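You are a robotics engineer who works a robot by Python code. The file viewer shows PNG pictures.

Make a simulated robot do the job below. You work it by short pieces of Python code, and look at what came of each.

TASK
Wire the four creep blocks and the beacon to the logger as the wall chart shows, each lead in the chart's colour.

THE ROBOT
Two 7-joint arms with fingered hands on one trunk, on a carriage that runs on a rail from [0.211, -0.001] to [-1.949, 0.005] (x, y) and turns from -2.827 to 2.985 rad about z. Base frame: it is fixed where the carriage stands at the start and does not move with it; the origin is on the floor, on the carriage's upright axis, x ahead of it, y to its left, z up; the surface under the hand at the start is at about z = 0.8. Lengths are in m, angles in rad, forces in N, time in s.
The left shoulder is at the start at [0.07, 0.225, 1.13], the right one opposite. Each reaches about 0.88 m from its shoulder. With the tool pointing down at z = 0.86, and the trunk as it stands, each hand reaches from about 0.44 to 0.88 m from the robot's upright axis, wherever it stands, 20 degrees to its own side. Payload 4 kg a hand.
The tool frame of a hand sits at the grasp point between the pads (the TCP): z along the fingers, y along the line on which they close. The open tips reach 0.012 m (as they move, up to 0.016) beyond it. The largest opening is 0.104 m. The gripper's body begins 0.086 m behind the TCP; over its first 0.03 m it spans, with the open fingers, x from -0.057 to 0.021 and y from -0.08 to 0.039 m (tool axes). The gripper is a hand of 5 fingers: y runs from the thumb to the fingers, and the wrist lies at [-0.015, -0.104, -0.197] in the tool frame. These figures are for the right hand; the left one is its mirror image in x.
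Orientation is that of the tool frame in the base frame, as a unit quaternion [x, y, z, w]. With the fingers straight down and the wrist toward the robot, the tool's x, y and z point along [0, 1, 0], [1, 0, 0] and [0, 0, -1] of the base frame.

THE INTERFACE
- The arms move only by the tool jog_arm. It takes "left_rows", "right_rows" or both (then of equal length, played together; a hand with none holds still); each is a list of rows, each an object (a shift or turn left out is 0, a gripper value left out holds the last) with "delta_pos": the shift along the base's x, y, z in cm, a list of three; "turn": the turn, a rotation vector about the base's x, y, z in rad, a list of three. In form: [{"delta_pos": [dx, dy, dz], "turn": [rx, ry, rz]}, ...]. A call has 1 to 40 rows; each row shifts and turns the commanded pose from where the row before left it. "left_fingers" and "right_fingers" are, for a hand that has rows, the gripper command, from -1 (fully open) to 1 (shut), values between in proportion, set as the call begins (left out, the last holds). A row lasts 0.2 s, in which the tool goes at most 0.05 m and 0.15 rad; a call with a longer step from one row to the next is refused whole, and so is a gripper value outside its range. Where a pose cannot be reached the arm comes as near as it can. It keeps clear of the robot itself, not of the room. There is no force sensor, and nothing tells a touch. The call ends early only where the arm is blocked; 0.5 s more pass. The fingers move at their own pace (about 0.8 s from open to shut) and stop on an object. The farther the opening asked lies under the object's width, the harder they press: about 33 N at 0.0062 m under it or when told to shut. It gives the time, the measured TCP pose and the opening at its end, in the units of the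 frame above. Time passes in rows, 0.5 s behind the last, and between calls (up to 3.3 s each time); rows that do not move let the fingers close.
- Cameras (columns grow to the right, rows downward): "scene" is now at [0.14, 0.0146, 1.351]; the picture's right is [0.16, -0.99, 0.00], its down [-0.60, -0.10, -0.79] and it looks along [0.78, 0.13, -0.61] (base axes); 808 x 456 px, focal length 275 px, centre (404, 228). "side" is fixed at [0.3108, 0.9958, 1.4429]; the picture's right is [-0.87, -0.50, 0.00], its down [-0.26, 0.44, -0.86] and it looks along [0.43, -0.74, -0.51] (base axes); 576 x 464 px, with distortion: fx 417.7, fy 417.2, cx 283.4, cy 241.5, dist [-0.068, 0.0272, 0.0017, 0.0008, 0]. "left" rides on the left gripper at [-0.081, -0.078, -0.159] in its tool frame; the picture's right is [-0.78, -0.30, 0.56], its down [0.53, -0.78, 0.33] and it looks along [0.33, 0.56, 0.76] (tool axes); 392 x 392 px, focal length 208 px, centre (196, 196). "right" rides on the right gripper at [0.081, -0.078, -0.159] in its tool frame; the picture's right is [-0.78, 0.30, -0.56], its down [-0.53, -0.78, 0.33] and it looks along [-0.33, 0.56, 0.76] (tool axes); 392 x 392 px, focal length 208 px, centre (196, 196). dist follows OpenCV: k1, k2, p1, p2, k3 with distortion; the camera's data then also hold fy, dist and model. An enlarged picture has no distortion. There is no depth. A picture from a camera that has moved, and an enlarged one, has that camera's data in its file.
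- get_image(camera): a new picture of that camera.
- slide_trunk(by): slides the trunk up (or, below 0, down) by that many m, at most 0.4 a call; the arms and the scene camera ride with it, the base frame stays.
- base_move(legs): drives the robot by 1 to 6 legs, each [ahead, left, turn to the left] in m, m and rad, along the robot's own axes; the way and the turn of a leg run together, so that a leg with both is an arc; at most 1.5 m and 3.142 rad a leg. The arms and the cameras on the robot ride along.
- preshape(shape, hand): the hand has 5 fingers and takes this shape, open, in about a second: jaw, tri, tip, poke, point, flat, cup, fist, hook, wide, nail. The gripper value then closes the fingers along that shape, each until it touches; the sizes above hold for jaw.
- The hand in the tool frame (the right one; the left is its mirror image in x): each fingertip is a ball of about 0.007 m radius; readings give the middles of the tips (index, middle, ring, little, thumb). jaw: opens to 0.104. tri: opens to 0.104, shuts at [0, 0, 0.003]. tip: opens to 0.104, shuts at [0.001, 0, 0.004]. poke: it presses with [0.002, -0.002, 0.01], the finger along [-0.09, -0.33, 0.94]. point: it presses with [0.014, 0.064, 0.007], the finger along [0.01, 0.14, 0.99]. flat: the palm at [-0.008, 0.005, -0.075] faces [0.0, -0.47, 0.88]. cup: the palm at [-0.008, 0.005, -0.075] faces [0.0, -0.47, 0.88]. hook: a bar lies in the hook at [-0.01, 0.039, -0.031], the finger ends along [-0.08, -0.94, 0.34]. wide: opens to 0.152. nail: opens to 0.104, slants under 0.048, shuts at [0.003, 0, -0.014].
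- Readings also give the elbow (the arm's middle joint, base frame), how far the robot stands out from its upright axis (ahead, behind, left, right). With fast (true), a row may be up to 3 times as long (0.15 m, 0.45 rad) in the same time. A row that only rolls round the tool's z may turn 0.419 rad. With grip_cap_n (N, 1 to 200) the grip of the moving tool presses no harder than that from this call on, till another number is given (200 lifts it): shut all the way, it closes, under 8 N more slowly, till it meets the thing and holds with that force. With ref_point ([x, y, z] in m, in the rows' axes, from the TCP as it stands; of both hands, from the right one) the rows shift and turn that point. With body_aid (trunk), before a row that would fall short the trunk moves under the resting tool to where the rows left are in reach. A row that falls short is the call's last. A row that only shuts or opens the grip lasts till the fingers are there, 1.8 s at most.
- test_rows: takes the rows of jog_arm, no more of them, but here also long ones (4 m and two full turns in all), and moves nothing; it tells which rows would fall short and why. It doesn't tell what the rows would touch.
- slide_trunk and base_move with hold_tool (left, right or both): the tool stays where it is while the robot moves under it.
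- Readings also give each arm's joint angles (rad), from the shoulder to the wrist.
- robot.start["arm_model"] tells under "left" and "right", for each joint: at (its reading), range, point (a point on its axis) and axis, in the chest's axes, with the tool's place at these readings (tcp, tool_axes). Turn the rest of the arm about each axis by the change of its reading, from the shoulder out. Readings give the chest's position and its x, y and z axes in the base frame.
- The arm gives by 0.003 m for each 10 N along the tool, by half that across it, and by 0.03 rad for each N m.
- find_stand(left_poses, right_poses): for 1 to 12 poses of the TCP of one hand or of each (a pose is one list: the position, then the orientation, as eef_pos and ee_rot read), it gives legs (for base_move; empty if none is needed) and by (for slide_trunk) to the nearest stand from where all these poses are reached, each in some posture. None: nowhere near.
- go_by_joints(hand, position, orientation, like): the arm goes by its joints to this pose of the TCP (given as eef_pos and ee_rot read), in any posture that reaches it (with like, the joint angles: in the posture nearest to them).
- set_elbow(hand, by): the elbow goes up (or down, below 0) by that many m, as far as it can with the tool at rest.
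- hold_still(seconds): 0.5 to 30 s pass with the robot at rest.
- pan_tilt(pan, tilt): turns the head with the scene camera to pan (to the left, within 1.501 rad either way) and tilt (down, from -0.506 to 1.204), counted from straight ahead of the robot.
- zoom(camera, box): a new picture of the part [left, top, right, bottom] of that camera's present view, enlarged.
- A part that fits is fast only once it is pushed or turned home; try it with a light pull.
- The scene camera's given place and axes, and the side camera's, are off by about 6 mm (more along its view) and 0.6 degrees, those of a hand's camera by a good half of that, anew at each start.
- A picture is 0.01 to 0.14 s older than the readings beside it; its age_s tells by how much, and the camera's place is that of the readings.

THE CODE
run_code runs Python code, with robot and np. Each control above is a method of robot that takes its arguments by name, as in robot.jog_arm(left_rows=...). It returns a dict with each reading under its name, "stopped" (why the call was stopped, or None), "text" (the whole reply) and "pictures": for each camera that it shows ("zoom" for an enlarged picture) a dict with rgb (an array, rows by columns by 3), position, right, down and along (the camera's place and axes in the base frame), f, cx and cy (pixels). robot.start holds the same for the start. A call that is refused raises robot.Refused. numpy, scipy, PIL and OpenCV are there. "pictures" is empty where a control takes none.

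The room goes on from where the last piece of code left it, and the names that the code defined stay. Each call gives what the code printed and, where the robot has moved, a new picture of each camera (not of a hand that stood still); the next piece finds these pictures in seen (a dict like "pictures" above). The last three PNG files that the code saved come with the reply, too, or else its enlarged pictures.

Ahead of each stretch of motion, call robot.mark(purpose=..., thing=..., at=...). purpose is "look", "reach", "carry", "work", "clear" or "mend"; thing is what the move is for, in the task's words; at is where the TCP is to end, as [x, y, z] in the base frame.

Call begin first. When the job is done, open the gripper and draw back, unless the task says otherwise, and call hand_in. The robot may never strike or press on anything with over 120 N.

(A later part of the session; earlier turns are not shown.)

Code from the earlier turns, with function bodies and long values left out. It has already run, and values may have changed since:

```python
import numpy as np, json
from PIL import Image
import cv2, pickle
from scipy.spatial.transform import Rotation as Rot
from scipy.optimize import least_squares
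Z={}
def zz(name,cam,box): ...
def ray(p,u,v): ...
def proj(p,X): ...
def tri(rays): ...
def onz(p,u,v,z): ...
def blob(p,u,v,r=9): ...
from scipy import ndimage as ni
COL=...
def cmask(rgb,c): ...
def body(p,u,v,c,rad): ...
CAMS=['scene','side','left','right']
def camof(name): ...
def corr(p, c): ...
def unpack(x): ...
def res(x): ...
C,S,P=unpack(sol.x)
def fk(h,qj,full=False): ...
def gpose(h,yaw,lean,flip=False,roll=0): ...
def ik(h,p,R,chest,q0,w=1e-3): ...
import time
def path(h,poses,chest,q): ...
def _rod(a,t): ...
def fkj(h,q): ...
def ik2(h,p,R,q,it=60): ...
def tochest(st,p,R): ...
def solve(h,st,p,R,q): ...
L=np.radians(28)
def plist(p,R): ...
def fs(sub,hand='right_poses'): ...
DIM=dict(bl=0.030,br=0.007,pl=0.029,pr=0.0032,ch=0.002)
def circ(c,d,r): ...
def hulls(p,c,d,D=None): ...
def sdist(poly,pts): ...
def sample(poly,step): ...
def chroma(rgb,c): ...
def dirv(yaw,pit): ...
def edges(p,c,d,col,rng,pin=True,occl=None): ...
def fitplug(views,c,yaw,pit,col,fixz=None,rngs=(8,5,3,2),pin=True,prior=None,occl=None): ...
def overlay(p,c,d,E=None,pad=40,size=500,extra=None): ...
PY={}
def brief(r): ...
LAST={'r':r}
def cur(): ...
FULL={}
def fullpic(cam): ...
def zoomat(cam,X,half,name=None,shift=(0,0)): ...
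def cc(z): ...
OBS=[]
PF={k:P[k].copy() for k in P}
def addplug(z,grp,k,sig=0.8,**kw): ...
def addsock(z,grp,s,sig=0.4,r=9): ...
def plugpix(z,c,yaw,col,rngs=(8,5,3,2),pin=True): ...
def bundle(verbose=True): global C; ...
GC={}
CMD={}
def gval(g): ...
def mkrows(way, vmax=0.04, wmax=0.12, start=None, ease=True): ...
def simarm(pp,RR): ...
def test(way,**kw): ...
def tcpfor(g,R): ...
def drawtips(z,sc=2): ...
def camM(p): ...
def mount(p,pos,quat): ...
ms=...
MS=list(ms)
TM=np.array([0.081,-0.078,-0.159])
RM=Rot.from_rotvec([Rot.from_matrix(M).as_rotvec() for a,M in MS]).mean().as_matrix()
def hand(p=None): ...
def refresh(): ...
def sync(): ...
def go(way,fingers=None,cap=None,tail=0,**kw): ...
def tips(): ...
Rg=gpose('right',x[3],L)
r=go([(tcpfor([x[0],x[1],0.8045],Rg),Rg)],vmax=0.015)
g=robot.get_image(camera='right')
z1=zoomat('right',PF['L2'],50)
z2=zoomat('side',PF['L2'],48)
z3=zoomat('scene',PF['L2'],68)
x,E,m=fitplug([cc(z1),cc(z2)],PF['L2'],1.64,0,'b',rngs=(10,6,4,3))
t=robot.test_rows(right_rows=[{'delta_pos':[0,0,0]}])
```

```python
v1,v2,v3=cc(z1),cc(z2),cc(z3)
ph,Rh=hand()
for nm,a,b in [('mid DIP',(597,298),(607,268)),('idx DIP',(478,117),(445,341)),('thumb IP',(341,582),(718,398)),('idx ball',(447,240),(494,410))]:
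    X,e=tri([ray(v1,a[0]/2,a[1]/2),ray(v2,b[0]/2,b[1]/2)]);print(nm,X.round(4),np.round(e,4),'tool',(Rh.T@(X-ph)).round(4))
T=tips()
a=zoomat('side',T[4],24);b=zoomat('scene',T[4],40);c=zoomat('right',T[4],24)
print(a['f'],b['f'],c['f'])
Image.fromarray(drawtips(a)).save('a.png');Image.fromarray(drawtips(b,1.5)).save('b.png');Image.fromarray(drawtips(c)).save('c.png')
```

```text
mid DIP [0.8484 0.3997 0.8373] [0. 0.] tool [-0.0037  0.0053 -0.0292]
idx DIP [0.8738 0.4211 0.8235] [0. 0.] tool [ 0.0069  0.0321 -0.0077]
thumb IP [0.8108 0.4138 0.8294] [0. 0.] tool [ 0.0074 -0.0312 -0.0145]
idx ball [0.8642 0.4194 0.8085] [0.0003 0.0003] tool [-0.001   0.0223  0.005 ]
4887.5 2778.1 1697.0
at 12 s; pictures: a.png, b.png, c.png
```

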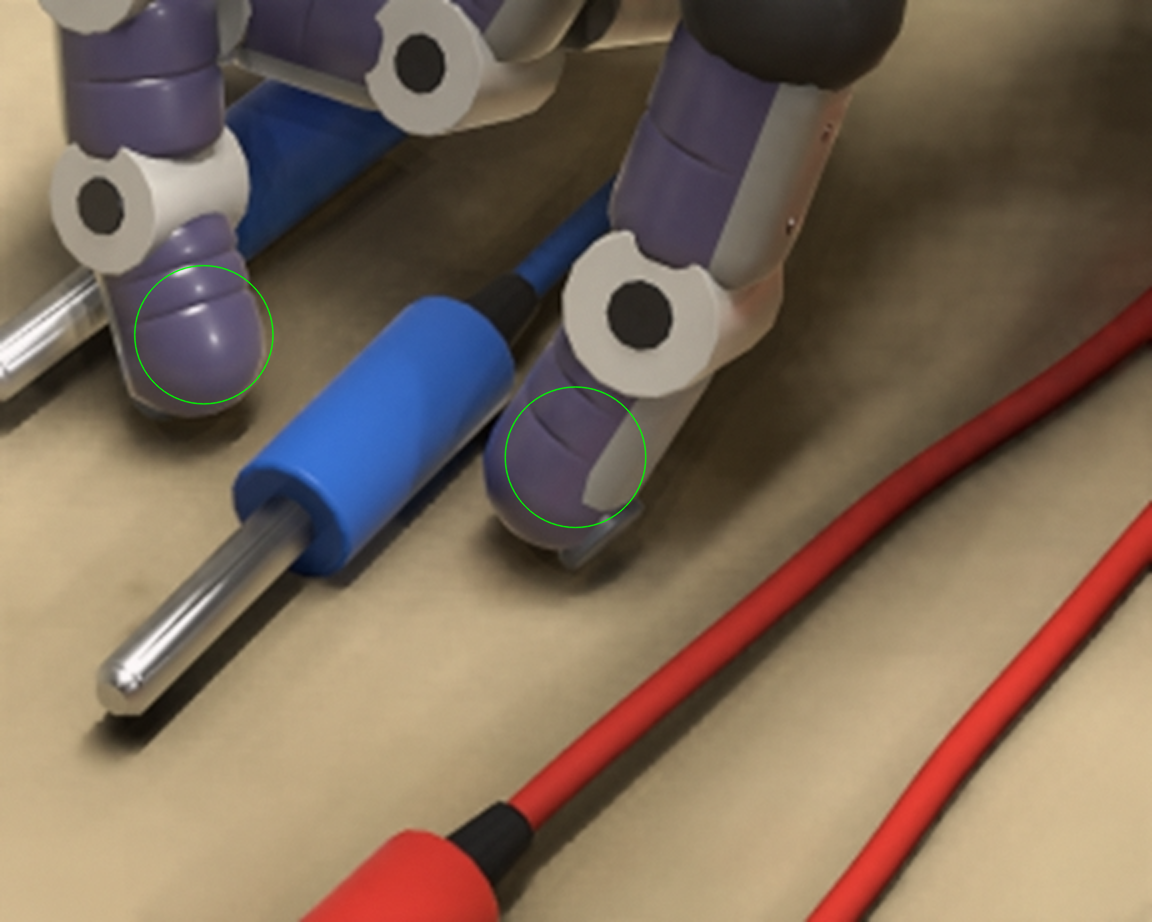

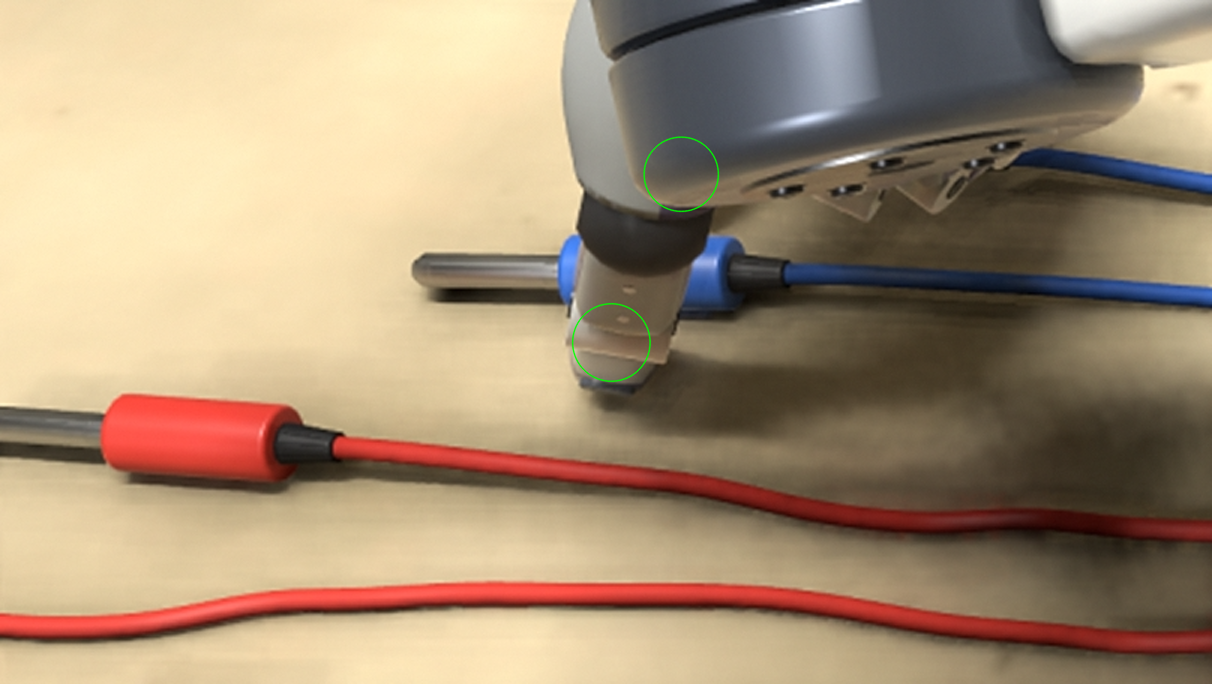

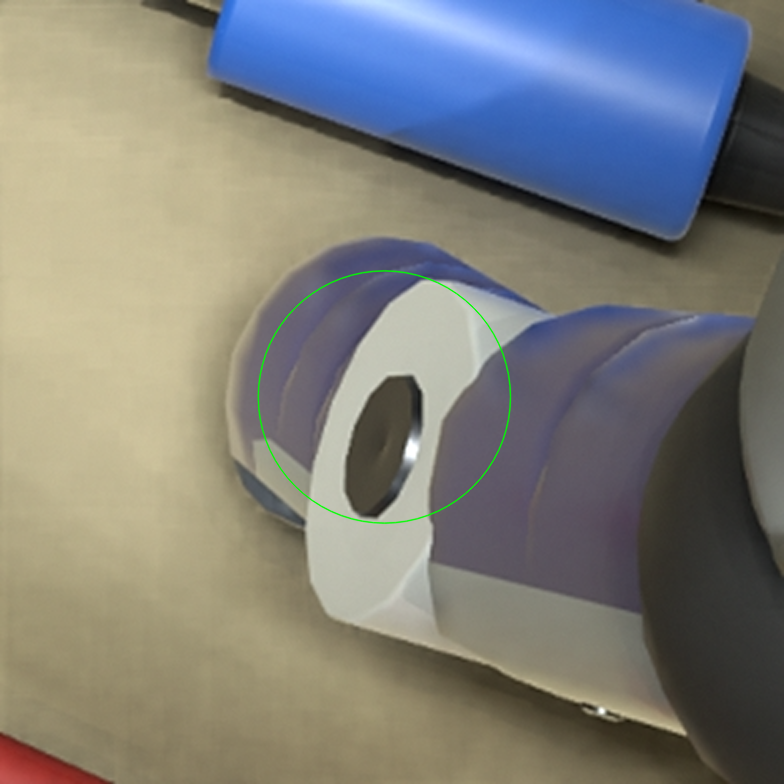

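```python
r=go([(CMD['p']+[0,0,0.002],CMD['R'])],fingers=1.0,tail=2)
refresh()
z1=zoomat('right',PF['L2']+[0,0.01,0],40);z2=zoomat('side',PF['L2'],32)
x,E,m=fitplug([cc(z1),cc(z2)],PF['L2'],1.64,0,'b',rngs=(10,6,4,3));print(x,m)
ph,Rh=hand();print('in hand',(Rh.T@(x[:3]-ph)).round(4),(Rh.T@dirv(*x[3:])).round(3))
Image.fromarray(np.hstack([overlay(cc(z),x[:3],dirv(*x[3:]),e,50,700) for z,e in zip((z1,z2),E)])).save('a.png')
```

```text
t 12.7 3 rows; stopped None pos [0.842  0.4162 0.8102] err mm [-0.9 -0.5  0.5] mrad [-1. -3. -0.] gap 0.0067 
   q [1.058, 1.152, -1.358, 1.689, -2.613, 1.082, -1.018] elbow [0.774, -0.0065, 1.0556] chest z 1.1299 tips [0.0008, 0.009, 0.0051] [0.0011, -0.0128, 0.0027]
[ 0.83863747  0.41857946  0.80966051  1.53602437 -0.15989306] 0.6453292845930587
in hand [ 0.002  -0.0032  0.0017] [0.793 0.101 0.601]
at 13 s; pictures: scene, right, side, a.png
```

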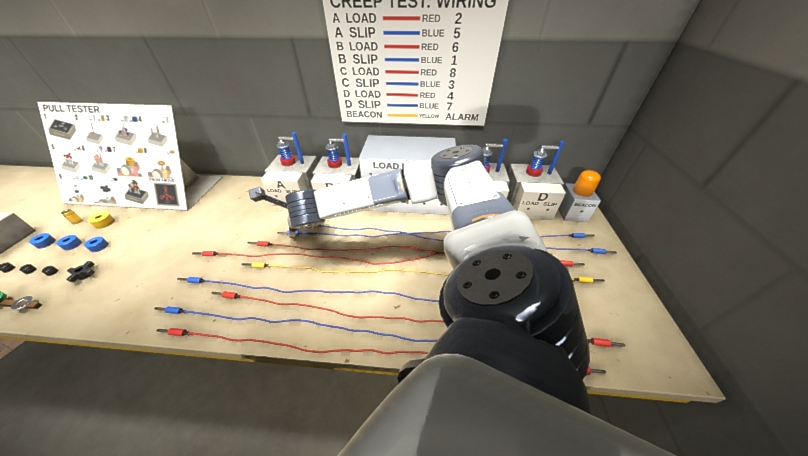

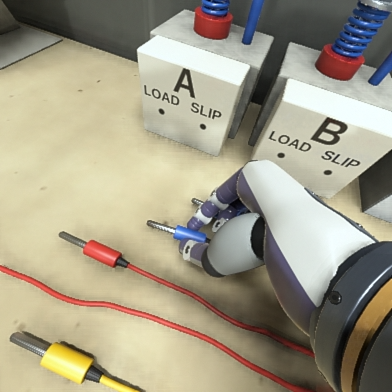

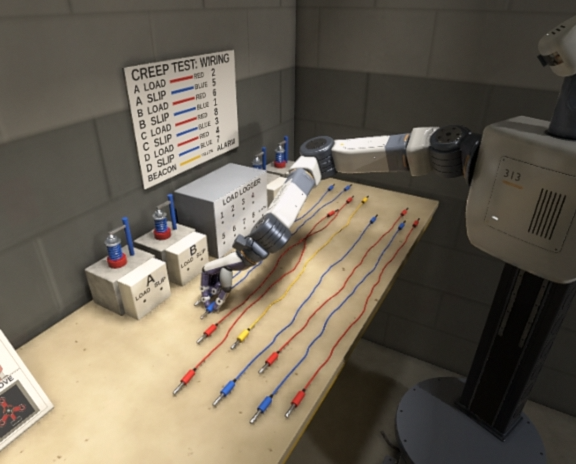

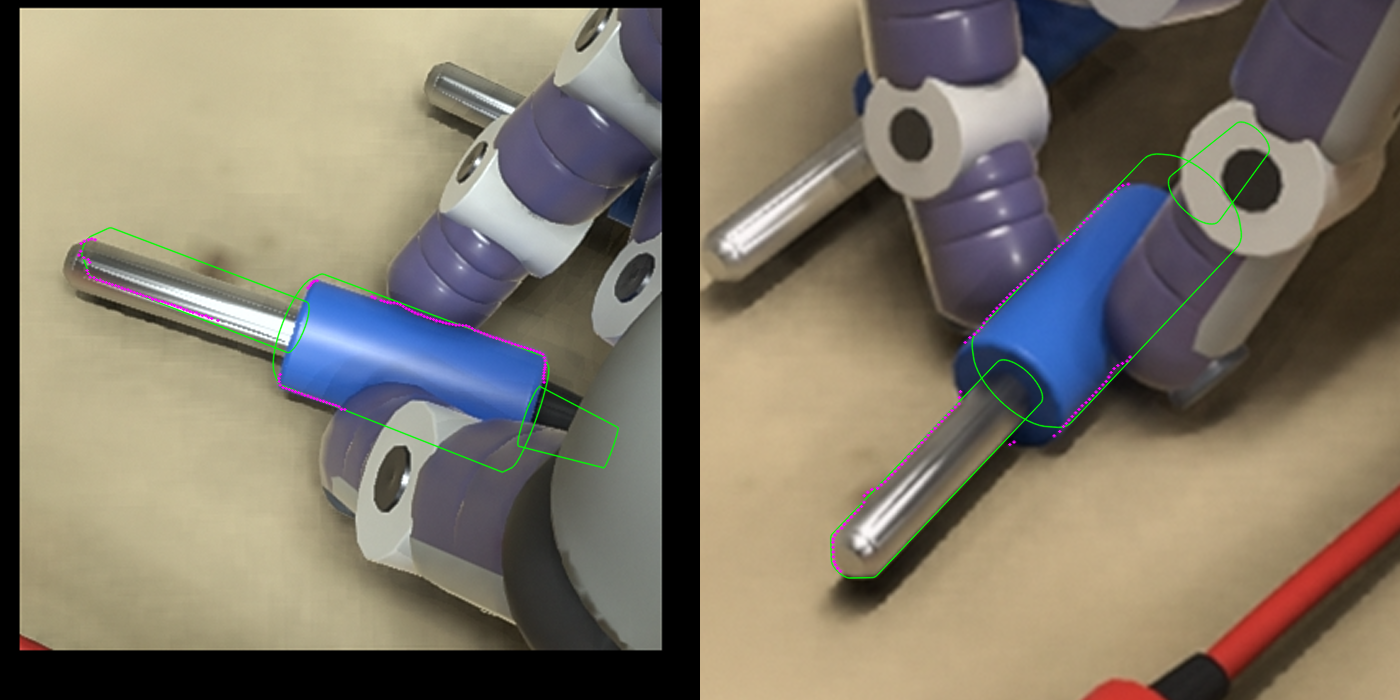

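```python
DIM.update(pr=0.0034,pl=0.030,bl=0.030,br=0.007)
z3=zoomat('scene',PF['L2'],45)
x,E,m=fitplug([cc(z1),cc(z2)],PF['L2']+[-0.001,0.001,0],1.64,0,'b',rngs=(8,5,3),prior=lambda y:np.array([y[4]*500]));print(x,m)
ph,Rh=hand();print('in hand',(Rh.T@(x[:3]-ph)).round(4),(Rh.T@dirv(*x[3:])).round(3),tips()[[0,4]].round(4))
Image.fromarray(np.hstack([overlay(cc(z),x[:3],dirv(*x[3:]),None,50,520) for z in (z1,z2,z3)])).save('a.png')
Image.fromarray(drawtips(z1)).save('b.png');Image.fromarray(drawtips(z2)).save('c.png')
print(r['text'])
```

```text
[ 0.84039057  0.41841014  0.80578359  1.61266847 -0.03892321] 0.6923361443978574
in hand [-0.     -0.0014  0.005 ] [0.864 0.027 0.502] [[0.8507 0.4199 0.8061]
 [0.829  0.4175 0.8083]]
t: 12.7
left_eef_pos: [0.0547, 0.6064, 1.1986]
left_ee_rot: [0.191, 0.982, 0.0, 0.0]
left_finger_gap: 0.1039
left_shape: jaw
left_fingertips: [[-0.0052, 0.0579, 0.0028], [0.0117, 0.0587, 0.0036], [0.028, 0.0595, -0.0001], [0.0426, 0.0572, -0.0201], [-0.0003, -0.0587, 0.0023]]
left_joint angles: [1.491, 0.995, -0.529, 1.754, 1.246, -2.011, 0.487]
left_elbow: [-0.1589, 0.4348, 1.1293]
right_eef_pos: [0.8434, 0.4178, 0.8135]
right_ee_rot: [0.662, 0.71, 0.167, -0.173]
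right_finger_gap: 0.0067
right_shape: tip
right_fingertips: [[0.0008, 0.009, 0.0051], [-0.0092, -0.003, -0.0468], [-0.0247, -0.0073, -0.0561], [-0.0373, -0.0083, -0.0624], [0.0011, -0.0128, 0.0027]]
right_joint angles: [1.058, 1.152, -1.358, 1.689, -2.613, 1.082, -1.018]
right_elbow: [0.774, -0.0065, 1.0556]
right joints allow a turn about the tool's z of: [4.887, -2.618]
trunk travel left (down, up): [-0.625, 0.315]
robot x, y, heading: [0.2117, -0.002, 1.186]
stands out: [0.642, 1.004, 2.253, 0.597]
chest position: [0.2083, -0.0011, 1.1299]
chest axes: [[0.3754, 0.9268, 0.0003], [-0.9268, 0.3754, -0.0002], [-0.0003, -0.0002, 1.0]]
head pan, tilt: [-1.1, 0.752]
at 13 s; pictures: a.png, b.png, c.png
```

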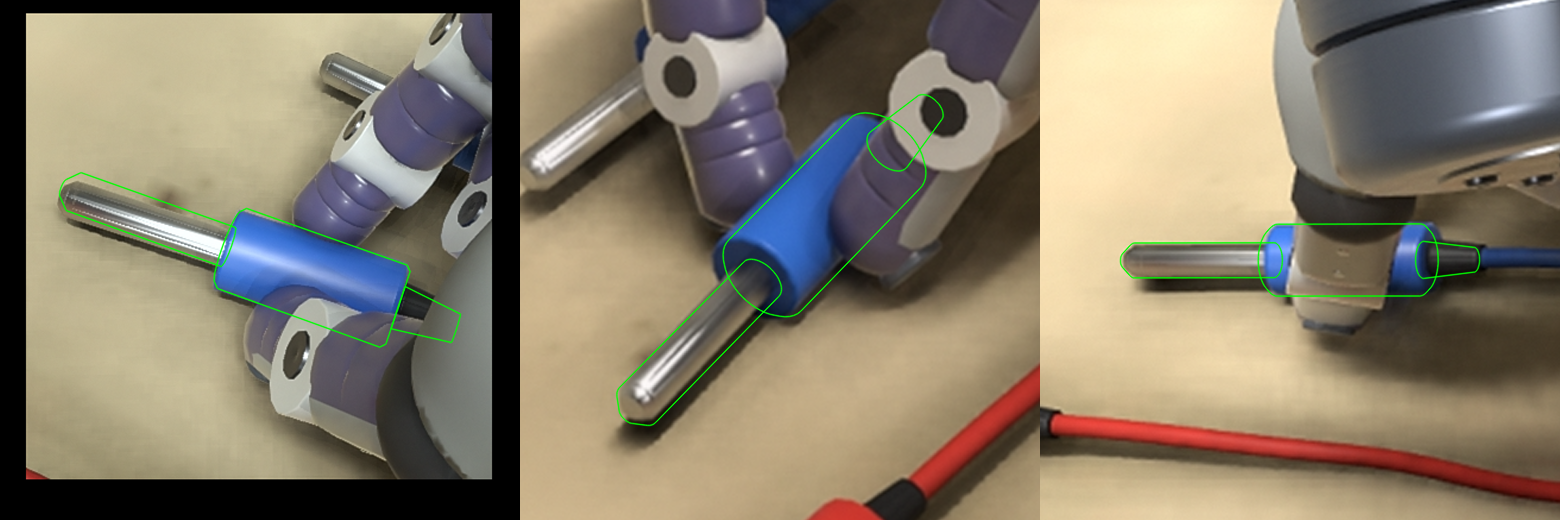

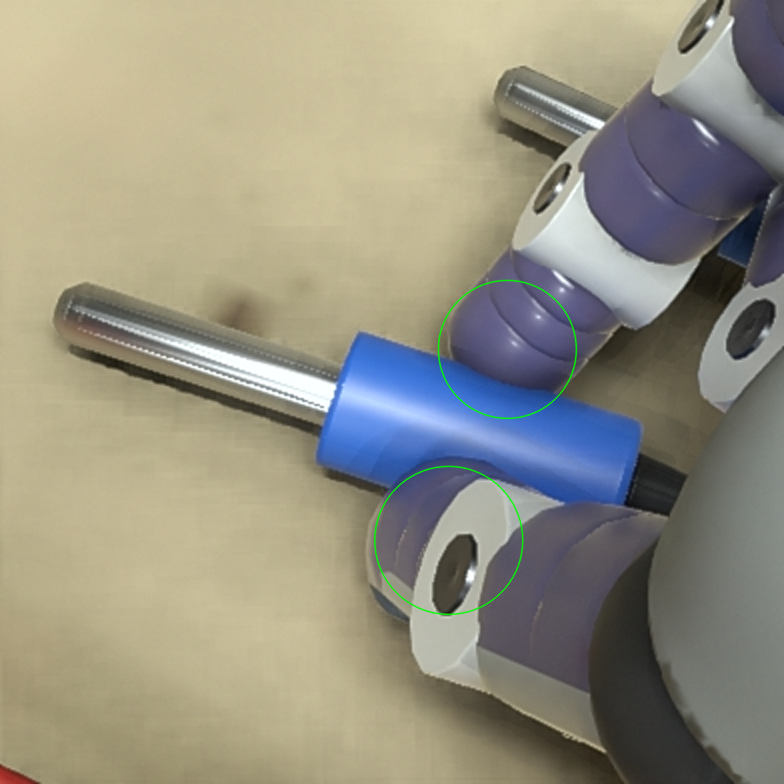

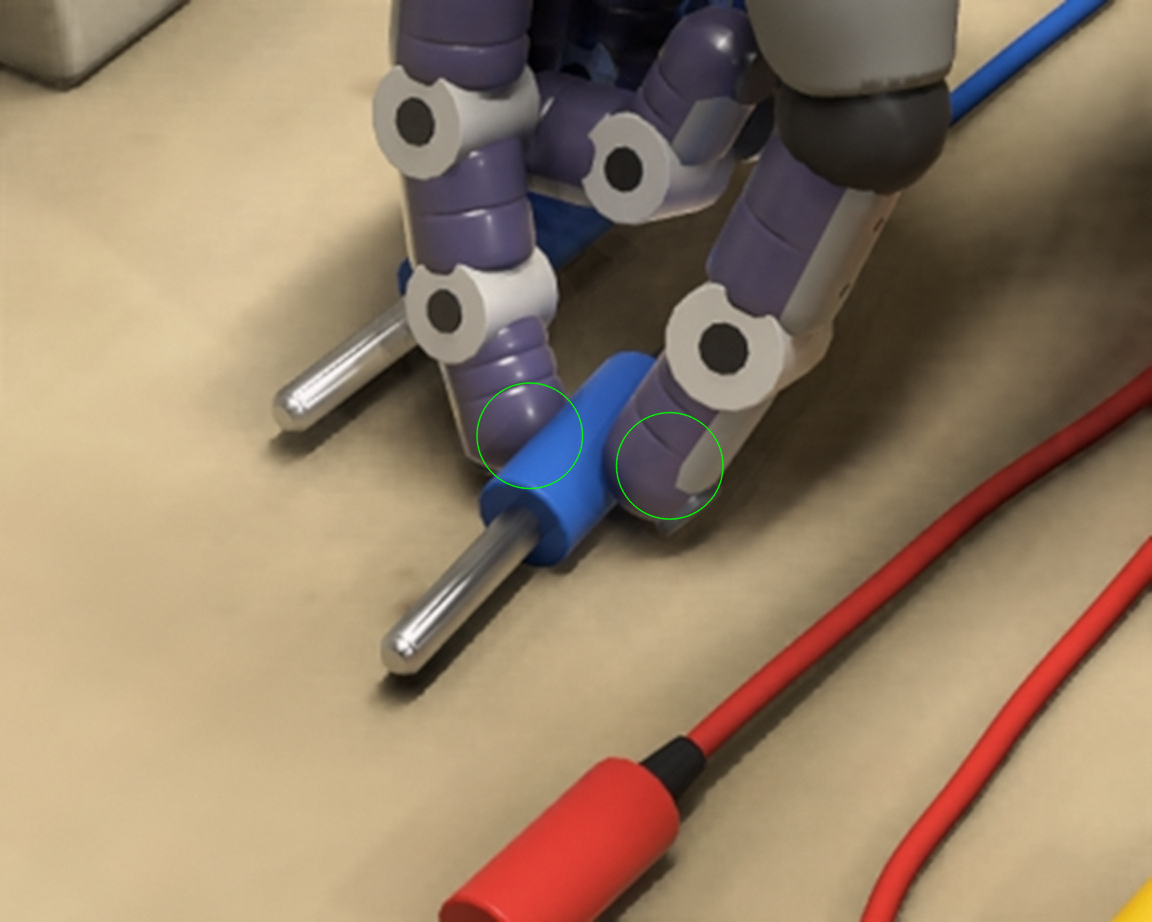

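```python
for a,M in MS: print(a.round(4),(Rot.from_matrix(M@RM.T).as_rotvec()*1e3).round(1))
def pnp(obs,st=0.003,sr=0.01):
    def f(c):
        r=[c[:3]/sr,c[3:]/st]
        for z,X,uv,sg in obs: r.append((proj(corr(z,C[z['cam']]+c),X)-uv)/sg)
        return np.concatenate(r)
    s=least_squares(f,np.zeros(6),x_scale=1e-3);return s.x,s.fun[6:]
za=zoomat('right',(S['AL']+S['AS'])/2,36);zb=zoomat('right',(S['BL']+S['BS'])/2,40);zc=zoomat('right',PF['L3'],44);zd=zoomat('right',PF['L5'],60)
ob=[]
for z,s in [(za,'AL'),(za,'AS'),(zb,'BL'),(zb,'BS')]:
    uv0=proj(cc(z),S[s]);uv=np.array(blob(z,*uv0,30));ob.append((z,S[s],uv,1.0));print(s,(uv-uv0).round(1))
for z,k in [(zc,'L3'),(zd,'L5')]:
    uv,x_,m,n=plugpix(z,PF[k],PY[k],COL[k],rngs=(20,10,5,3));ob.append((z,PF[k],uv,2.0));print(k,(uv-proj(cc(z),PF[k])).round(1),m)
c,res_=pnp(ob);print((c*1e3).round(1),res_.round(1))
print(hand(corr(FULL['right'],c))[0].round(4),hand()[0].round(4),CMD['p'].round(4))
```

```text
[ 0.0802 -0.0777 -0.1574] [ 0.2  1.3 -1.7]
[ 0.0827 -0.0792 -0.1587] [-1.2 -2.5 -0.3]
[ 0.0795 -0.0782 -0.1592] [1.  1.2 2. ]
[ 0.079  -0.0794 -0.1594] [-1.2  1.6 -1.2]
[ 0.078  -0.0787 -0.1573] [4.8 1.9 1.7]
AL [-2.5  7.4]
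AS [-3.4  7.5]
BL [-4.7  7.2]
BS [-5.8  7.5]
L3 [-2.6  4.7] 0.6739859186281811
L5 [-4.   4.1] 0.6898244823903088
[ 2.6  1.6 -1.6  0.4 -0.7 -0.6] [ 0.  -0.   0.1  0.1 -0.  -0.1 -0.  -0.1 -0.4  0.1  0.2 -0.1]
[0.8429 0.4159 0.8114] [0.842  0.4162 0.8102] [0.8429 0.4167 0.8098]
at 13 s; pictures: 112_zoom.png, 113_zoom.png, 114_zoom.png
```

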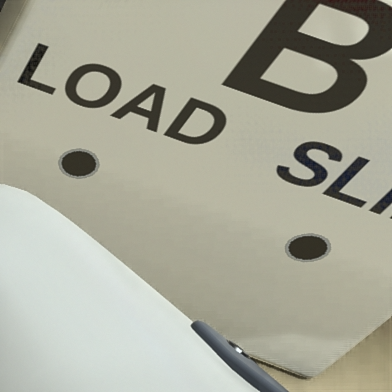

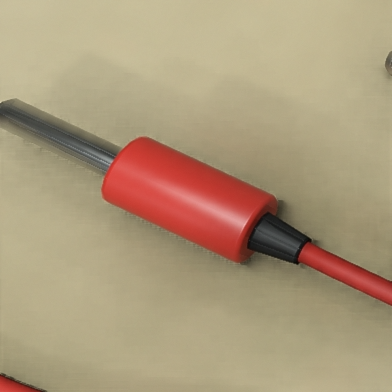

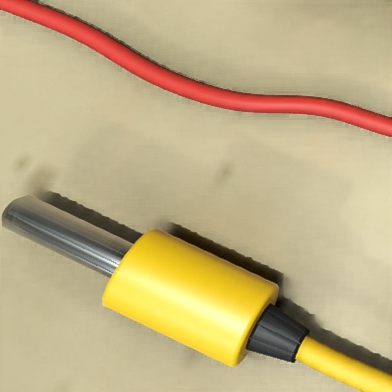

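```python
PH=np.array([0.0,-0.0012,0.0055])   # barrel centre in the hand
TIPL=0.045
Ri=gpose('right',0,L)
def ins_tcp(s,stand,R,ph=None,dh=None):
    ph=PH if ph is None else ph; dh=np.array([np.cos(L),0,np.sin(L)]) if dh is None else dh
    return S[s]-[stand,0,0]-R@(ph+TIPL*dh)
p0=CMD['p'].copy();pe=ins_tcp('7',0.022,Ri)
way=[(p0+[0,0,0.03],CMD['R']),(np.array([0.845,0.27,0.885]),gpose('right',0.75,L)),(pe+[-0.02,0,0.008],Ri),(pe,Ri)]
t=test(way)
rows,pp,RR=mkrows(way)
for o in simarm(pp,RR)[::3]: print(o[0].round(2),o[3][3].round(2),o[3][5].round(2))
```

```text
15 rows: every row is in reach | right fingertips at the last pose, as now bent (base frame): [[0.894, 0.095, 0.841], [0.861, 0.108, 0.883], [0.843, 0.112, 0.883], [0.83, 0.113, 0.883], [0.894, 0.117, 0.842]]
model: err 0.0000 margin 0.02 elbow end [ 0.78 -0.09  1.11] q [ 1.29  1.45 -1.63  1.85 -2.09  1.94  0.19]
[ 1.06  1.15 -1.37  1.68 -2.61  1.07 -1.01] [ 0.78 -0.01  1.06] [0.75 0.3  0.98]
[ 1.18  1.15 -1.38  1.77 -2.56  1.35 -0.88] [0.78 0.   1.07] [0.72 0.31 1.03]
[ 1.26  1.21 -1.45  1.91 -2.48  1.7  -0.54] [ 0.78 -0.01  1.09] [0.7  0.29 1.05]
[ 1.33  1.29 -1.54  2.   -2.33  1.92 -0.2 ] [ 0.78 -0.04  1.1 ] [0.7  0.27 1.05]
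[ 1.32  1.46 -1.61  2.04 -2.17  1.99  0.1 ] [ 0.77 -0.1   1.12] [0.73 0.21 1.03]
[ 1.29  1.45 -1.63  1.85 -2.09  1.94  0.19] [ 0.78 -0.09  1.11] [0.79 0.21 1.01]
at 13 s; pictures: scene, side
```

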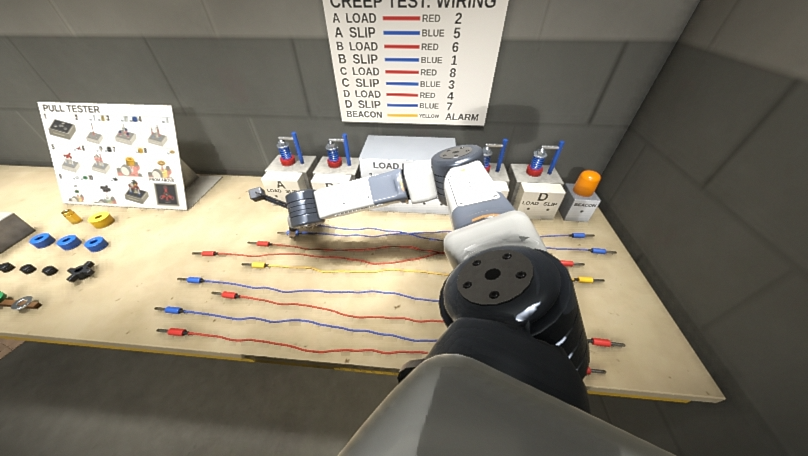

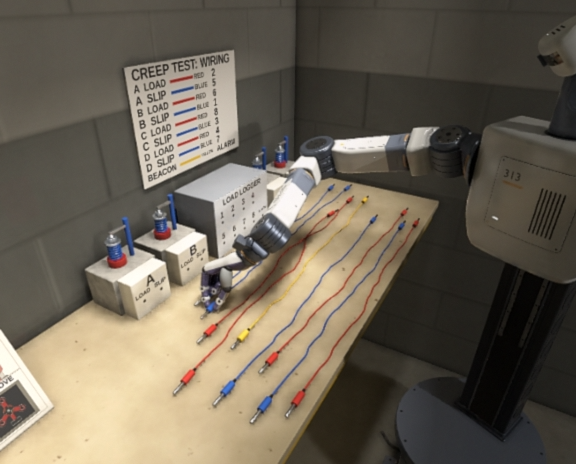

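```python
RO=np.radians(15)
Ri=gpose('right',0,L,roll=RO)
pe=ins_tcp('7',0.022,Ri)
way=[(p0+[0,0,0.03],CMD['R']),(np.array([0.85,0.28,0.88]),gpose('right',0.8,L,roll=RO*0.8)),(pe+[-0.015,0.005,0.008],Ri),(pe,Ri)]
def quiet_test(way,**kw):
    rows,pp,RR=mkrows(way,**kw);t=robot.test_rows(right_rows=rows);ok='every row is in reach' in t['text']
    o=simarm(pp,RR);el=np.array([a[3][3] for a in o]);wr=np.array([a[3][5] for a in o])
    print(len(rows),'rows ok' if ok else t['text'],'| model err %.4f margin %.2f'%(max(a[1] for a in o),min(a[2] for a in o)),'elbow max x %.2f min y %.2f min z %.2f'%(el[:,0].max(),el[:,1].min(),el[:,2].min()),'wrist max x %.2f min z %.2f'%(wr[:,0].max(),wr[:,2].min()))
    return ok
assert quiet_test(way)
robot.mark(purpose='carry',thing='blue lead',at=ins_tcp('7',0,Ri).round(3).tolist())
r=go(way,tail=1)
def look(s,hr=46,hs=34):
    refresh();ph,Rh=hand();c=ph+Rh@PH
    mid=(c+S[s])/2
    return zoomat('right',mid,hr),zoomat('side',mid,hs),zoomat('scene',mid,68)
z1,z2,z3=look('7')
Image.fromarray(drawtips(z1)).save('a.png');Image.fromarray(drawtips(z2)).save('b.png');Image.fromarray(z3['rgb']).save('c.png')
```

```text
16 rows ok | model err 0.0000 margin 0.25 elbow max x 0.78 min y -0.14 min z 1.06 wrist max x 0.79 min z 0.98
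t 16.8 17 rows; stopped None pos [0.8935 0.1038 0.8416] err mm [ 2.3  0.2 -0.6] mrad [-3. -5. -4.] gap 0.0 
   q [0.949, 1.613, -1.279, 1.962, -2.072, 1.689, 0.248] elbow [0.7605, -0.1397, 1.1319] chest z 1.1292 tips [0.0051, -0.0155, -0.0045] [-0.0064, 0.011, -0.005]
at 17 s; pictures: scene, right, side, a.png, b.png, c.png
```

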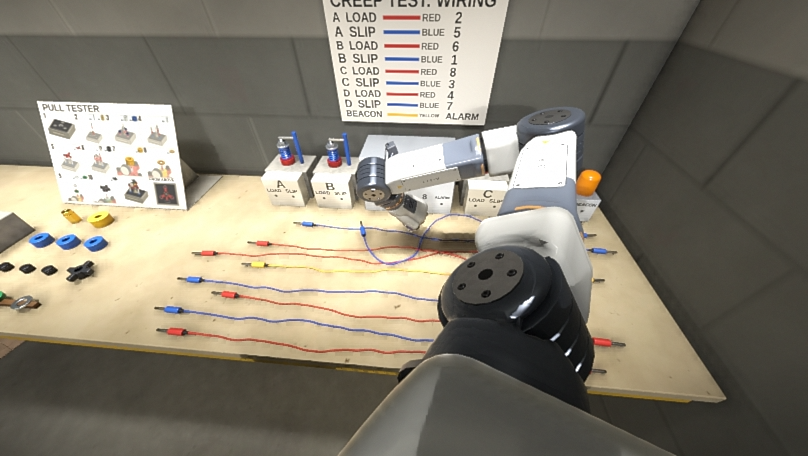

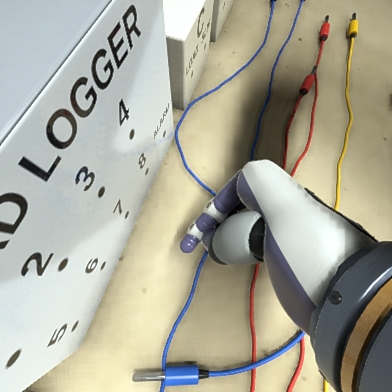

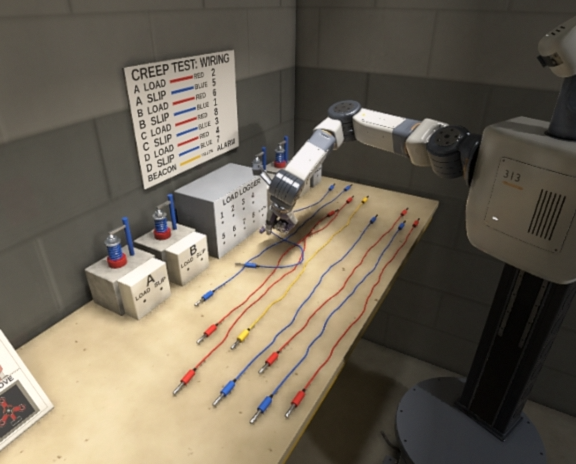

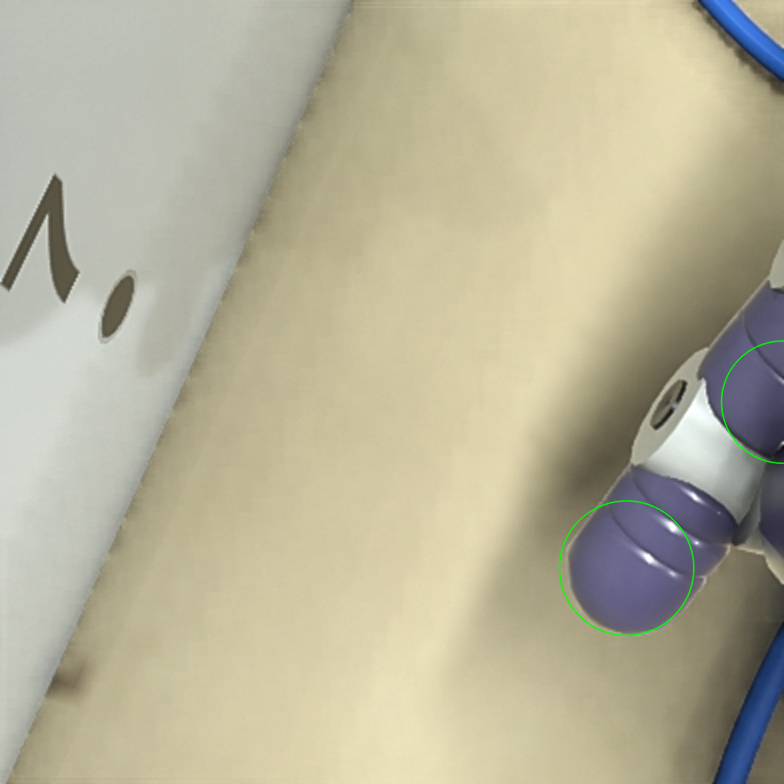

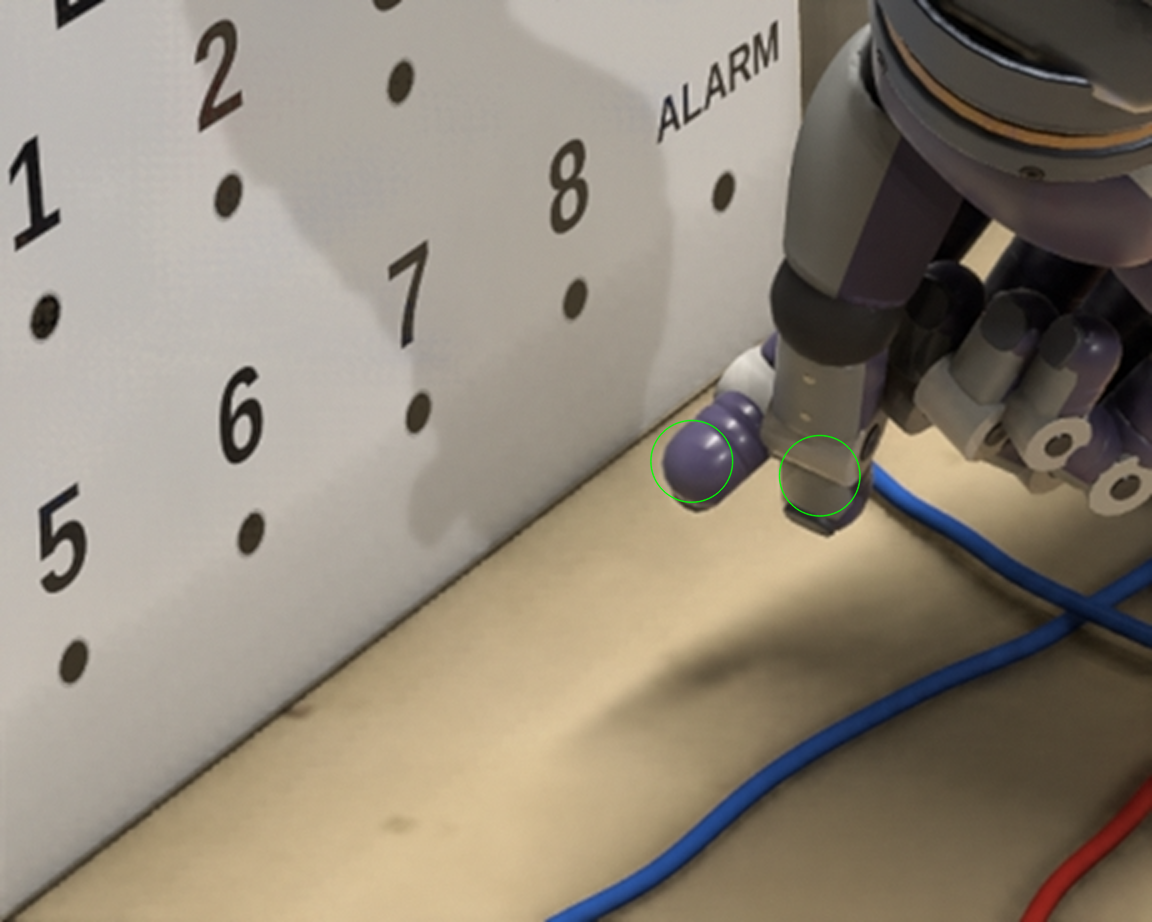

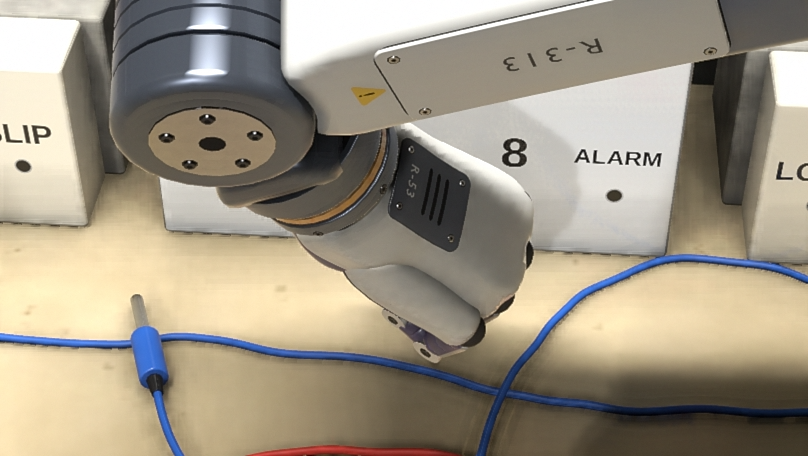

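```python
import inspect
def addsocks(grp,names,cam='right',half=33,r=24,sig=0.7):
    for s in names:
        z=zoomat(cam,S[s],half);print(s,addsock(z,grp,s,sig=sig,r=r),end=' ')
    print()
for z,X,uv,sg in ob:
    k=[s for s in list(S)+list(PF) if (S.get(s) is X) or (PF.get(s) is X)][0];OBS.append((z,'right3',k,uv,sg*0.7))
def sockpix(z,s,X=None):
    # centre of the dark disc: ellipse moments in a window sized from the model
    v=cc(z);X=S[s] if X is None else X
    ring=proj(v,circ(X,np.array([1.,0,0]),0.0036));uv0=ring.mean(0);g=z['rgb'].astype(float).mean(2)
    r=int((ring.max(0)-ring.min(0)).max()*0.5+14)
    x0,y0=max(int(uv0[0])-r,0),max(int(uv0[1])-r,0);w=g[y0:int(uv0[1])+r+1,x0:int(uv0[0])+r+1]
    bg=np.percentile(w,60);lo=np.percentile(w,0.5);m=np.clip((bg-w)/(bg-lo),0,1)
    lab,n=ni.label(m>0.55);yy,xx=np.mgrid[0:w.shape[0],0:w.shape[1]];A0=cv2.contourArea(ring.astype(np.float32))
    def cost(i):
        k=lab==i;return np.hypot(xx[k].mean()+x0+.5-uv0[0],yy[k].mean()+y0+.5-uv0[1])+10*abs(np.log(k.sum()/(0.8*A0)))
    i=min(range(1,n+1),key=cost);ww=np.clip((m-0.35)/0.4,0,1)*ni.binary_dilation(lab==i)
    uv=np.array([(ww*xx).sum()/ww.sum()+x0+.5,(ww*yy).sum()/ww.sum()+y0+.5])
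    return uv,uv-proj(v,X),ww.sum()/A0
def addsocks(grp,names,cam='right',half=33,sig=0.7):
    for s in names:
        z=zoomat(cam,S[s],half);uv,d,a=sockpix(z,s);print(s,d.round(1),round(a,2),end='; ')
        if 0.5<a<1.3: OBS.append((z,grp,s,uv,sig))
    print()
addsocks('right4',['1','2','3','4','5','6','7','8','AA','CL'])
for k in ['R4','R5']:
    z=zoomat('right',PF[k],33);addplug(z,'right4',k,sig=1.2,rngs=(12,6,3))
def bundle(verbose=True):
    feats=sorted({o[2] for o in OBS});grps=sorted({o[1] for o in OBS if not o[1].startswith('side')})
    fi={f:24+3*i for i,f in enumerate(feats)};n0=24+3*len(feats);gi={g:n0+6*i for i,g in enumerate(grps)}
    get=lambda f:S[f] if f in S else PF[f]
    x0=np.concatenate([C[c] for c in CAMS]+[get(f) for f in feats]+[GC.get(g,np.zeros(6)) for g in grps])
    pics={}
    for z,g,f,uv,sg in OBS:
        e=pics.setdefault(g,[z,g,[],[],[]]);e[2].append(fi[f]);e[3].append((np.array(uv)-[z['cx'],z['cy']])/z['f']);e[4].append(sg/z['f'])
    for e in pics.values(): e.append(camM(e[0]));e[2]=np.array(e[2])[:,None]+np.arange(3);e[3]=np.array(e[3]);e[4]=np.array(e[4])[:,None]
    low=[fi[s]+2 for s in feats if s in S and s not in '1234'];pz=[fi[s]+2 for s in feats if s in PF]
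    def f(x):
        r=[]
        for i,c in enumerate(CAMS):
            sr,st=(0.007,0.004) if c in('scene','side') else (0.004,0.0025)
            r+=[x[6*i:6*i+3]/sr,x[6*i+3:6*i+6]/np.array([st,st,st*1.5])]
        for g in grps: r+=[x[gi[g]:gi[g]+3]/0.0018,x[gi[g]+3:gi[g]+6]/0.0007]
        for z,g,ix,uv,sg,M in pics.values():
            i=CAMS.index(z['cam']);c=x[6*i:6*i+6]+(x[gi[g]:gi[g]+6] if g in gi else 0)
            Y=(x[ix]-z['position']-M@c[3:])@(M@cv2.Rodrigues(c[:3])[0]);r.append(((Y[:,:2]/Y[:,2:]-uv)/sg).ravel())
        r+=[(x[low]-x[low].mean())/0.0002,(x[pz]-x[pz].mean())/0.0003]
        return np.concatenate(r)
    s=least_squares(f,x0,loss='soft_l1',x_scale=1e-3,max_nfev=20);x=s.x
    for i,c in enumerate(CAMS): C[c]=x[6*i:6*i+6]
    for k in feats: (S if k in S else PF)[k]=x[fi[k]:fi[k]+3]
    for g in grps: GC[g]=x[gi[g]:gi[g]+6]
    sd=np.sqrt(np.diag(np.linalg.inv(s.jac.T@s.jac)))
    if verbose:
        print('rms',np.sqrt((s.fun**2).mean()).round(2),'max',np.abs(s.fun).max().round(1))
        for i,c in enumerate(CAMS): print(c,(C[c]*1e3).round(1),(sd[6*i:6*i+6]*1e3).round(1))
        for k in ['AL','1','7','BE','L2','R1']: print(k,get(k).round(4),(sd[fi[k]:fi[k]+3]*1e3).round(1))
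        print({g:(GC[g]*1e3).round(1).tolist() for g in grps})
bundle()
X0=onz(cc(z3),149,352,0.805);print(X0)
za=zoomat('right',X0,62);zb=zoomat('side',X0,34);zc=zoomat('scene',X0,60)
x,E,m=fitplug([cc(zb),cc(zc)],X0,0.05,0,'b',rngs=(10,6,4,3));print(x,m)
Image.fromarray(np.hstack([overlay(cc(z),x[:3],dirv(*x[3:]),None,50,520) for z in (za,zb,zc)])).save('a.png')
```

```text
1 [-17.8   8.3] 1.11; 2 [-12.6   4.3] 1.11; 3 [-9.   1.7] 1.11; 4 [-6.5  0.4] 1.11; 5 [-11.    3.6] 1.09; 6 [-8.6  2.1] 1.09; 7 [-6.8  1. ] 1.09; 8 [-5.5  0.6] 1.11; AA [-4.4  0.1] 1.1; CL [-2.4 -0.7] 1.12; 
rms 0.28 max 2.2
scene [-4.2 -5.6  4.5 -2.7 -3.3  5.2] [1.9 1.9 1.6 1.3 1.8 1.7]
side [ 5.8 -0.7 -0.9 -1.1  3.9 -1. ] [0.8 1.5 1.2 1.6 2.  1.6]
left [-2.5  1.2 -0.6 -0.1 -0.   0.7] [2.9 2.3 2.1 1.5 1.8 1.9]
right [-0.2  1.6 -0.  -0.4 -1.5 -6.6] [1.4 1.4 1.6 0.9 0.9 1.9]
AL [0.9629 0.5089 0.8377] [1.  0.9 2.1]
1 [0.9618 0.2063 0.9029] [0.9 0.8 2.1]
7 [0.9615 0.1061 0.8377] [1.  0.8 2.1]
BE [ 0.9599 -0.3893  0.8377] [1.5 1.2 2.1]
L2 [0.8429 0.4187 0.8043] [0.9 0.8 2.1]
R1 [ 0.8955 -0.3697  0.8043] [1.5 1.3 2.1]
{'left0': [-0.4, 0.2, -0.1, -0.0, -0.0, 0.0], 'right0': [-0.4, 0.5, 1.3, 0.0, 0.1, -0.2], 'right1': [-0.3, -0.8, 0.6, -0.2, 0.1, 0.0], 'right2': [-0.4, -0.4, 0.2, -0.2, 0.1, -0.0], 'right3': [1.7, 0.4, -0.6, 0.4, -0.6, -0.4], 'right4': [-0.2, 0.5, -1.6, -0.0, 0.1, 0.6], 'scene0': [-0.3, -0.2, 0.1, 0.1, 0.1, -0.1], 'scene1': [0.1, -0.1, 0.2, -0.1, -0.2, 0.2]}
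[0.86570851 0.22404747 0.805     ]
[0.8630088  0.22347837 0.80534588 0.34951828 0.129878  ] 0.8362230867574394
at 17 s; pictures: a.png
```

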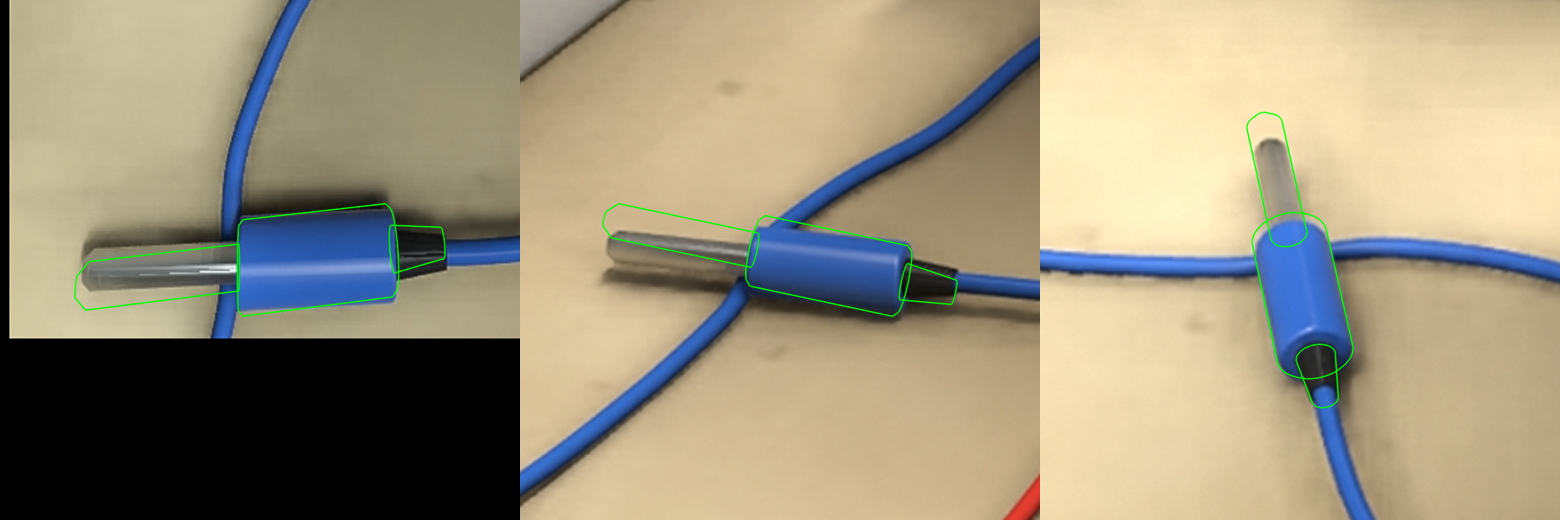

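```python
from scipy.optimize import minimize
def prep(p,col,sg):
    key=('_g',col,sg)
    if key not in p:
        a=p['rgb'].astype(np.float32)+12;la=np.log(a)
        ch=[la.mean(2)*0.8,(la[...,0]-la[...,2])*2.0,chroma(p['rgb'],col).astype(np.float32)]
        G=[]
        for c in ch:
            b=cv2.GaussianBlur(c,(0,0),sg);gy,gx=np.gradient(b);G+=[gx*sg*2.5,gy*sg*2.5]
        p[key]=np.stack(G,-1)
    return p[key]
def silh(p,c,d):
    # analytic silhouette samples: side lines and the outer halves of the end rims
    h=DIM['bl']/2;w=p['position']-c;wa=w@d;u=w-wa*d;D=np.linalg.norm(u);u=u/D;v=np.cross(d,u)
    X=[];T=[];K=[];N=[]
    for kind,s0,s1,r,n in ((0,-h+0.001,h-0.001,DIM['br'],24),(1,h+0.001+max(0,-wa/D)*0.007,h+DIM['pl']-0.002,DIM['pr'],24)):
        s=np.linspace(s0,s1,n)[:,None];ca=r/D
        for sg in (1,-1):
            nn=u*ca+sg*v*np.sqrt(1-ca*ca);X.append(c+s*d+r*nn);T.append(np.tile(d,(n,1)));K+=[kind]*n;N.append(np.tile(nn,(n,1)))
    for end in (1,-1):
        facing=(wa-end*h)*end>0
        a=np.linspace(-1.3,1.3,14);a=a[np.abs(a)>(0.55 if (facing or abs(wa)/D<0.5) else -1)]
        a=a+(np.pi if facing else 0);rr=DIM['br']-0.0003
        e=np.cos(a)[:,None]*u+np.sin(a)[:,None]*v
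        X.append(c+end*(h-0.0001)*d+rr*e);T.append(-np.sin(a)[:,None]*u+np.cos(a)[:,None]*v);K+=[2]*len(a);N.append(np.tile(end*d,(len(a),1)))
    # pin's nose
    a=np.linspace(-1.1,1.1,9);wn=w/np.linalg.norm(w);f=d-(d@wn)*wn;f/=np.linalg.norm(f)
    e=np.cos(a)[:,None]*f+np.sin(a)[:,None]*v
    X.append(c+(h+DIM['pl']-0.0032)*d+0.0034*e);T.append(-np.sin(a)[:,None]*f+np.cos(a)[:,None]*v);K+=[3]*9;N.append(e)
    X=np.vstack(X);T=np.vstack(T);N=np.vstack(N);uv=proj(p,X);t=proj(p,X+1e-4*T)-uv;n=np.stack([t[:,1],-t[:,0]],1);n/=np.linalg.norm(n,axis=1)[:,None]+1e-12
    n*=np.sign(((proj(p,X+1e-4*N)-uv)*n).sum(1)+1e-12)[:,None]
    return uv,n,np.array(K)
def escore(p,c,d,col,sg,pinlen=None):
    G=prep(p,col,sg);uv,n,K=silh(p,c,d)
    g=cv2.remap(G[...,:4],(uv[:,0]-.5).astype(np.float32)[None],(uv[:,1]-.5).astype(np.float32)[None],cv2.INTER_LINEAR)[0] if False else None
    x=np.clip(uv[:,0]-.5,0,G.shape[1]-1.001);y=np.clip(uv[:,1]-.5,0,G.shape[0]-1.001);i=x.astype(int);j=y.astype(int);a=(x-i)[:,None];b=(y-j)[:,None]
    g=G[j,i]*(1-a)*(1-b)+G[j,i+1]*a*(1-b)+G[j+1,i]*(1-a)*b+G[j+1,i+1]*a*b
    dn=g[:,0::2]*n[:,:1]+g[:,1::2]*n[:,1:]
    bar=np.tanh(np.maximum(-dn[:,2],0)*1.3)
    pin=np.tanh(np.hypot(np.where(dn[:,0]>0,dn[:,0],0.4*dn[:,0]),np.maximum(dn[:,1],0))*2.2)
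    s=np.where((K==0)|(K==2),bar,pin)*np.array([0.8,1,1.5,1.5])[K]
    return s.sum()/100
def fit2(views,c,yaw,pit,col,pen=None,sp=(0.002,0.08),n=6,seed=0):
    rs=np.random.RandomState(seed);sc=np.array([1e-3]*3+[0.03]*2);x0=np.r_[c,yaw,pit]
    def obj(y,mm):
        x=x0+y*sc;d=dirv(*x[3:]);s=0
        for p in views:
            pxmm=p['f']/((x0[:3]-p['position'])@p['along'])*1e-3
            s+=escore(p,x[:3],d,col,round(max(0.8,mm*pxmm),1))
        return -s+(pen(x) if pen else 0)
    best=[]
    for k in range(n):
        y=np.r_[rs.randn(3)*sp[0]*1e3,rs.randn(2)*sp[1]/0.03]*(k>0)
        for mm,st in ((0.9,1.5),(0.35,0.5)):
            o=minimize(obj,y,args=(mm,),method='Nelder-Mead',options=dict(initial_simplex=np.vstack([y,y+np.eye(5)*st]),xatol=0.03,fatol=1e-3,maxfev=260));y=o.x
        best.append((o.fun,y))
    best.sort(key=lambda a:a[0]);y=best[0][1]
    o=minimize(obj,y,args=(0.2,),method='Nelder-Mead',options=dict(initial_simplex=np.vstack([y,y+np.eye(5)*0.25]),xatol=0.01,fatol=1e-4,maxfev=400))
    return x0+o.x*sc,round(-o.fun/len(views),2)
def cg(z,g): return corr(z,C[z['cam']]+GC.get(g,np.zeros(6)))
def show(views,x,name='a.png',size=520,pad=40,extra=None):
    Image.fromarray(np.hstack([overlay(v,x[:3],dirv(*x[3:]),None,pad*v['f']/((x[:3]-v['position'])@v['along'])/5e3,size,None if extra is None else proj(v,extra)) for v in views])).save(name)
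t0=time.time();V=[cg(za,'right4'),cc(zb),cg(zc,'scene1')]
x,m=fit2(V,x[:3],0.33,0,'b');print(x.round(4),m,time.time()-t0);show(V,x)
```

```text
[ 0.8627  0.2235  0.8047  0.3399 -0.0127] 0.51 3.944209098815918
at 17 s; pictures: a.png
```

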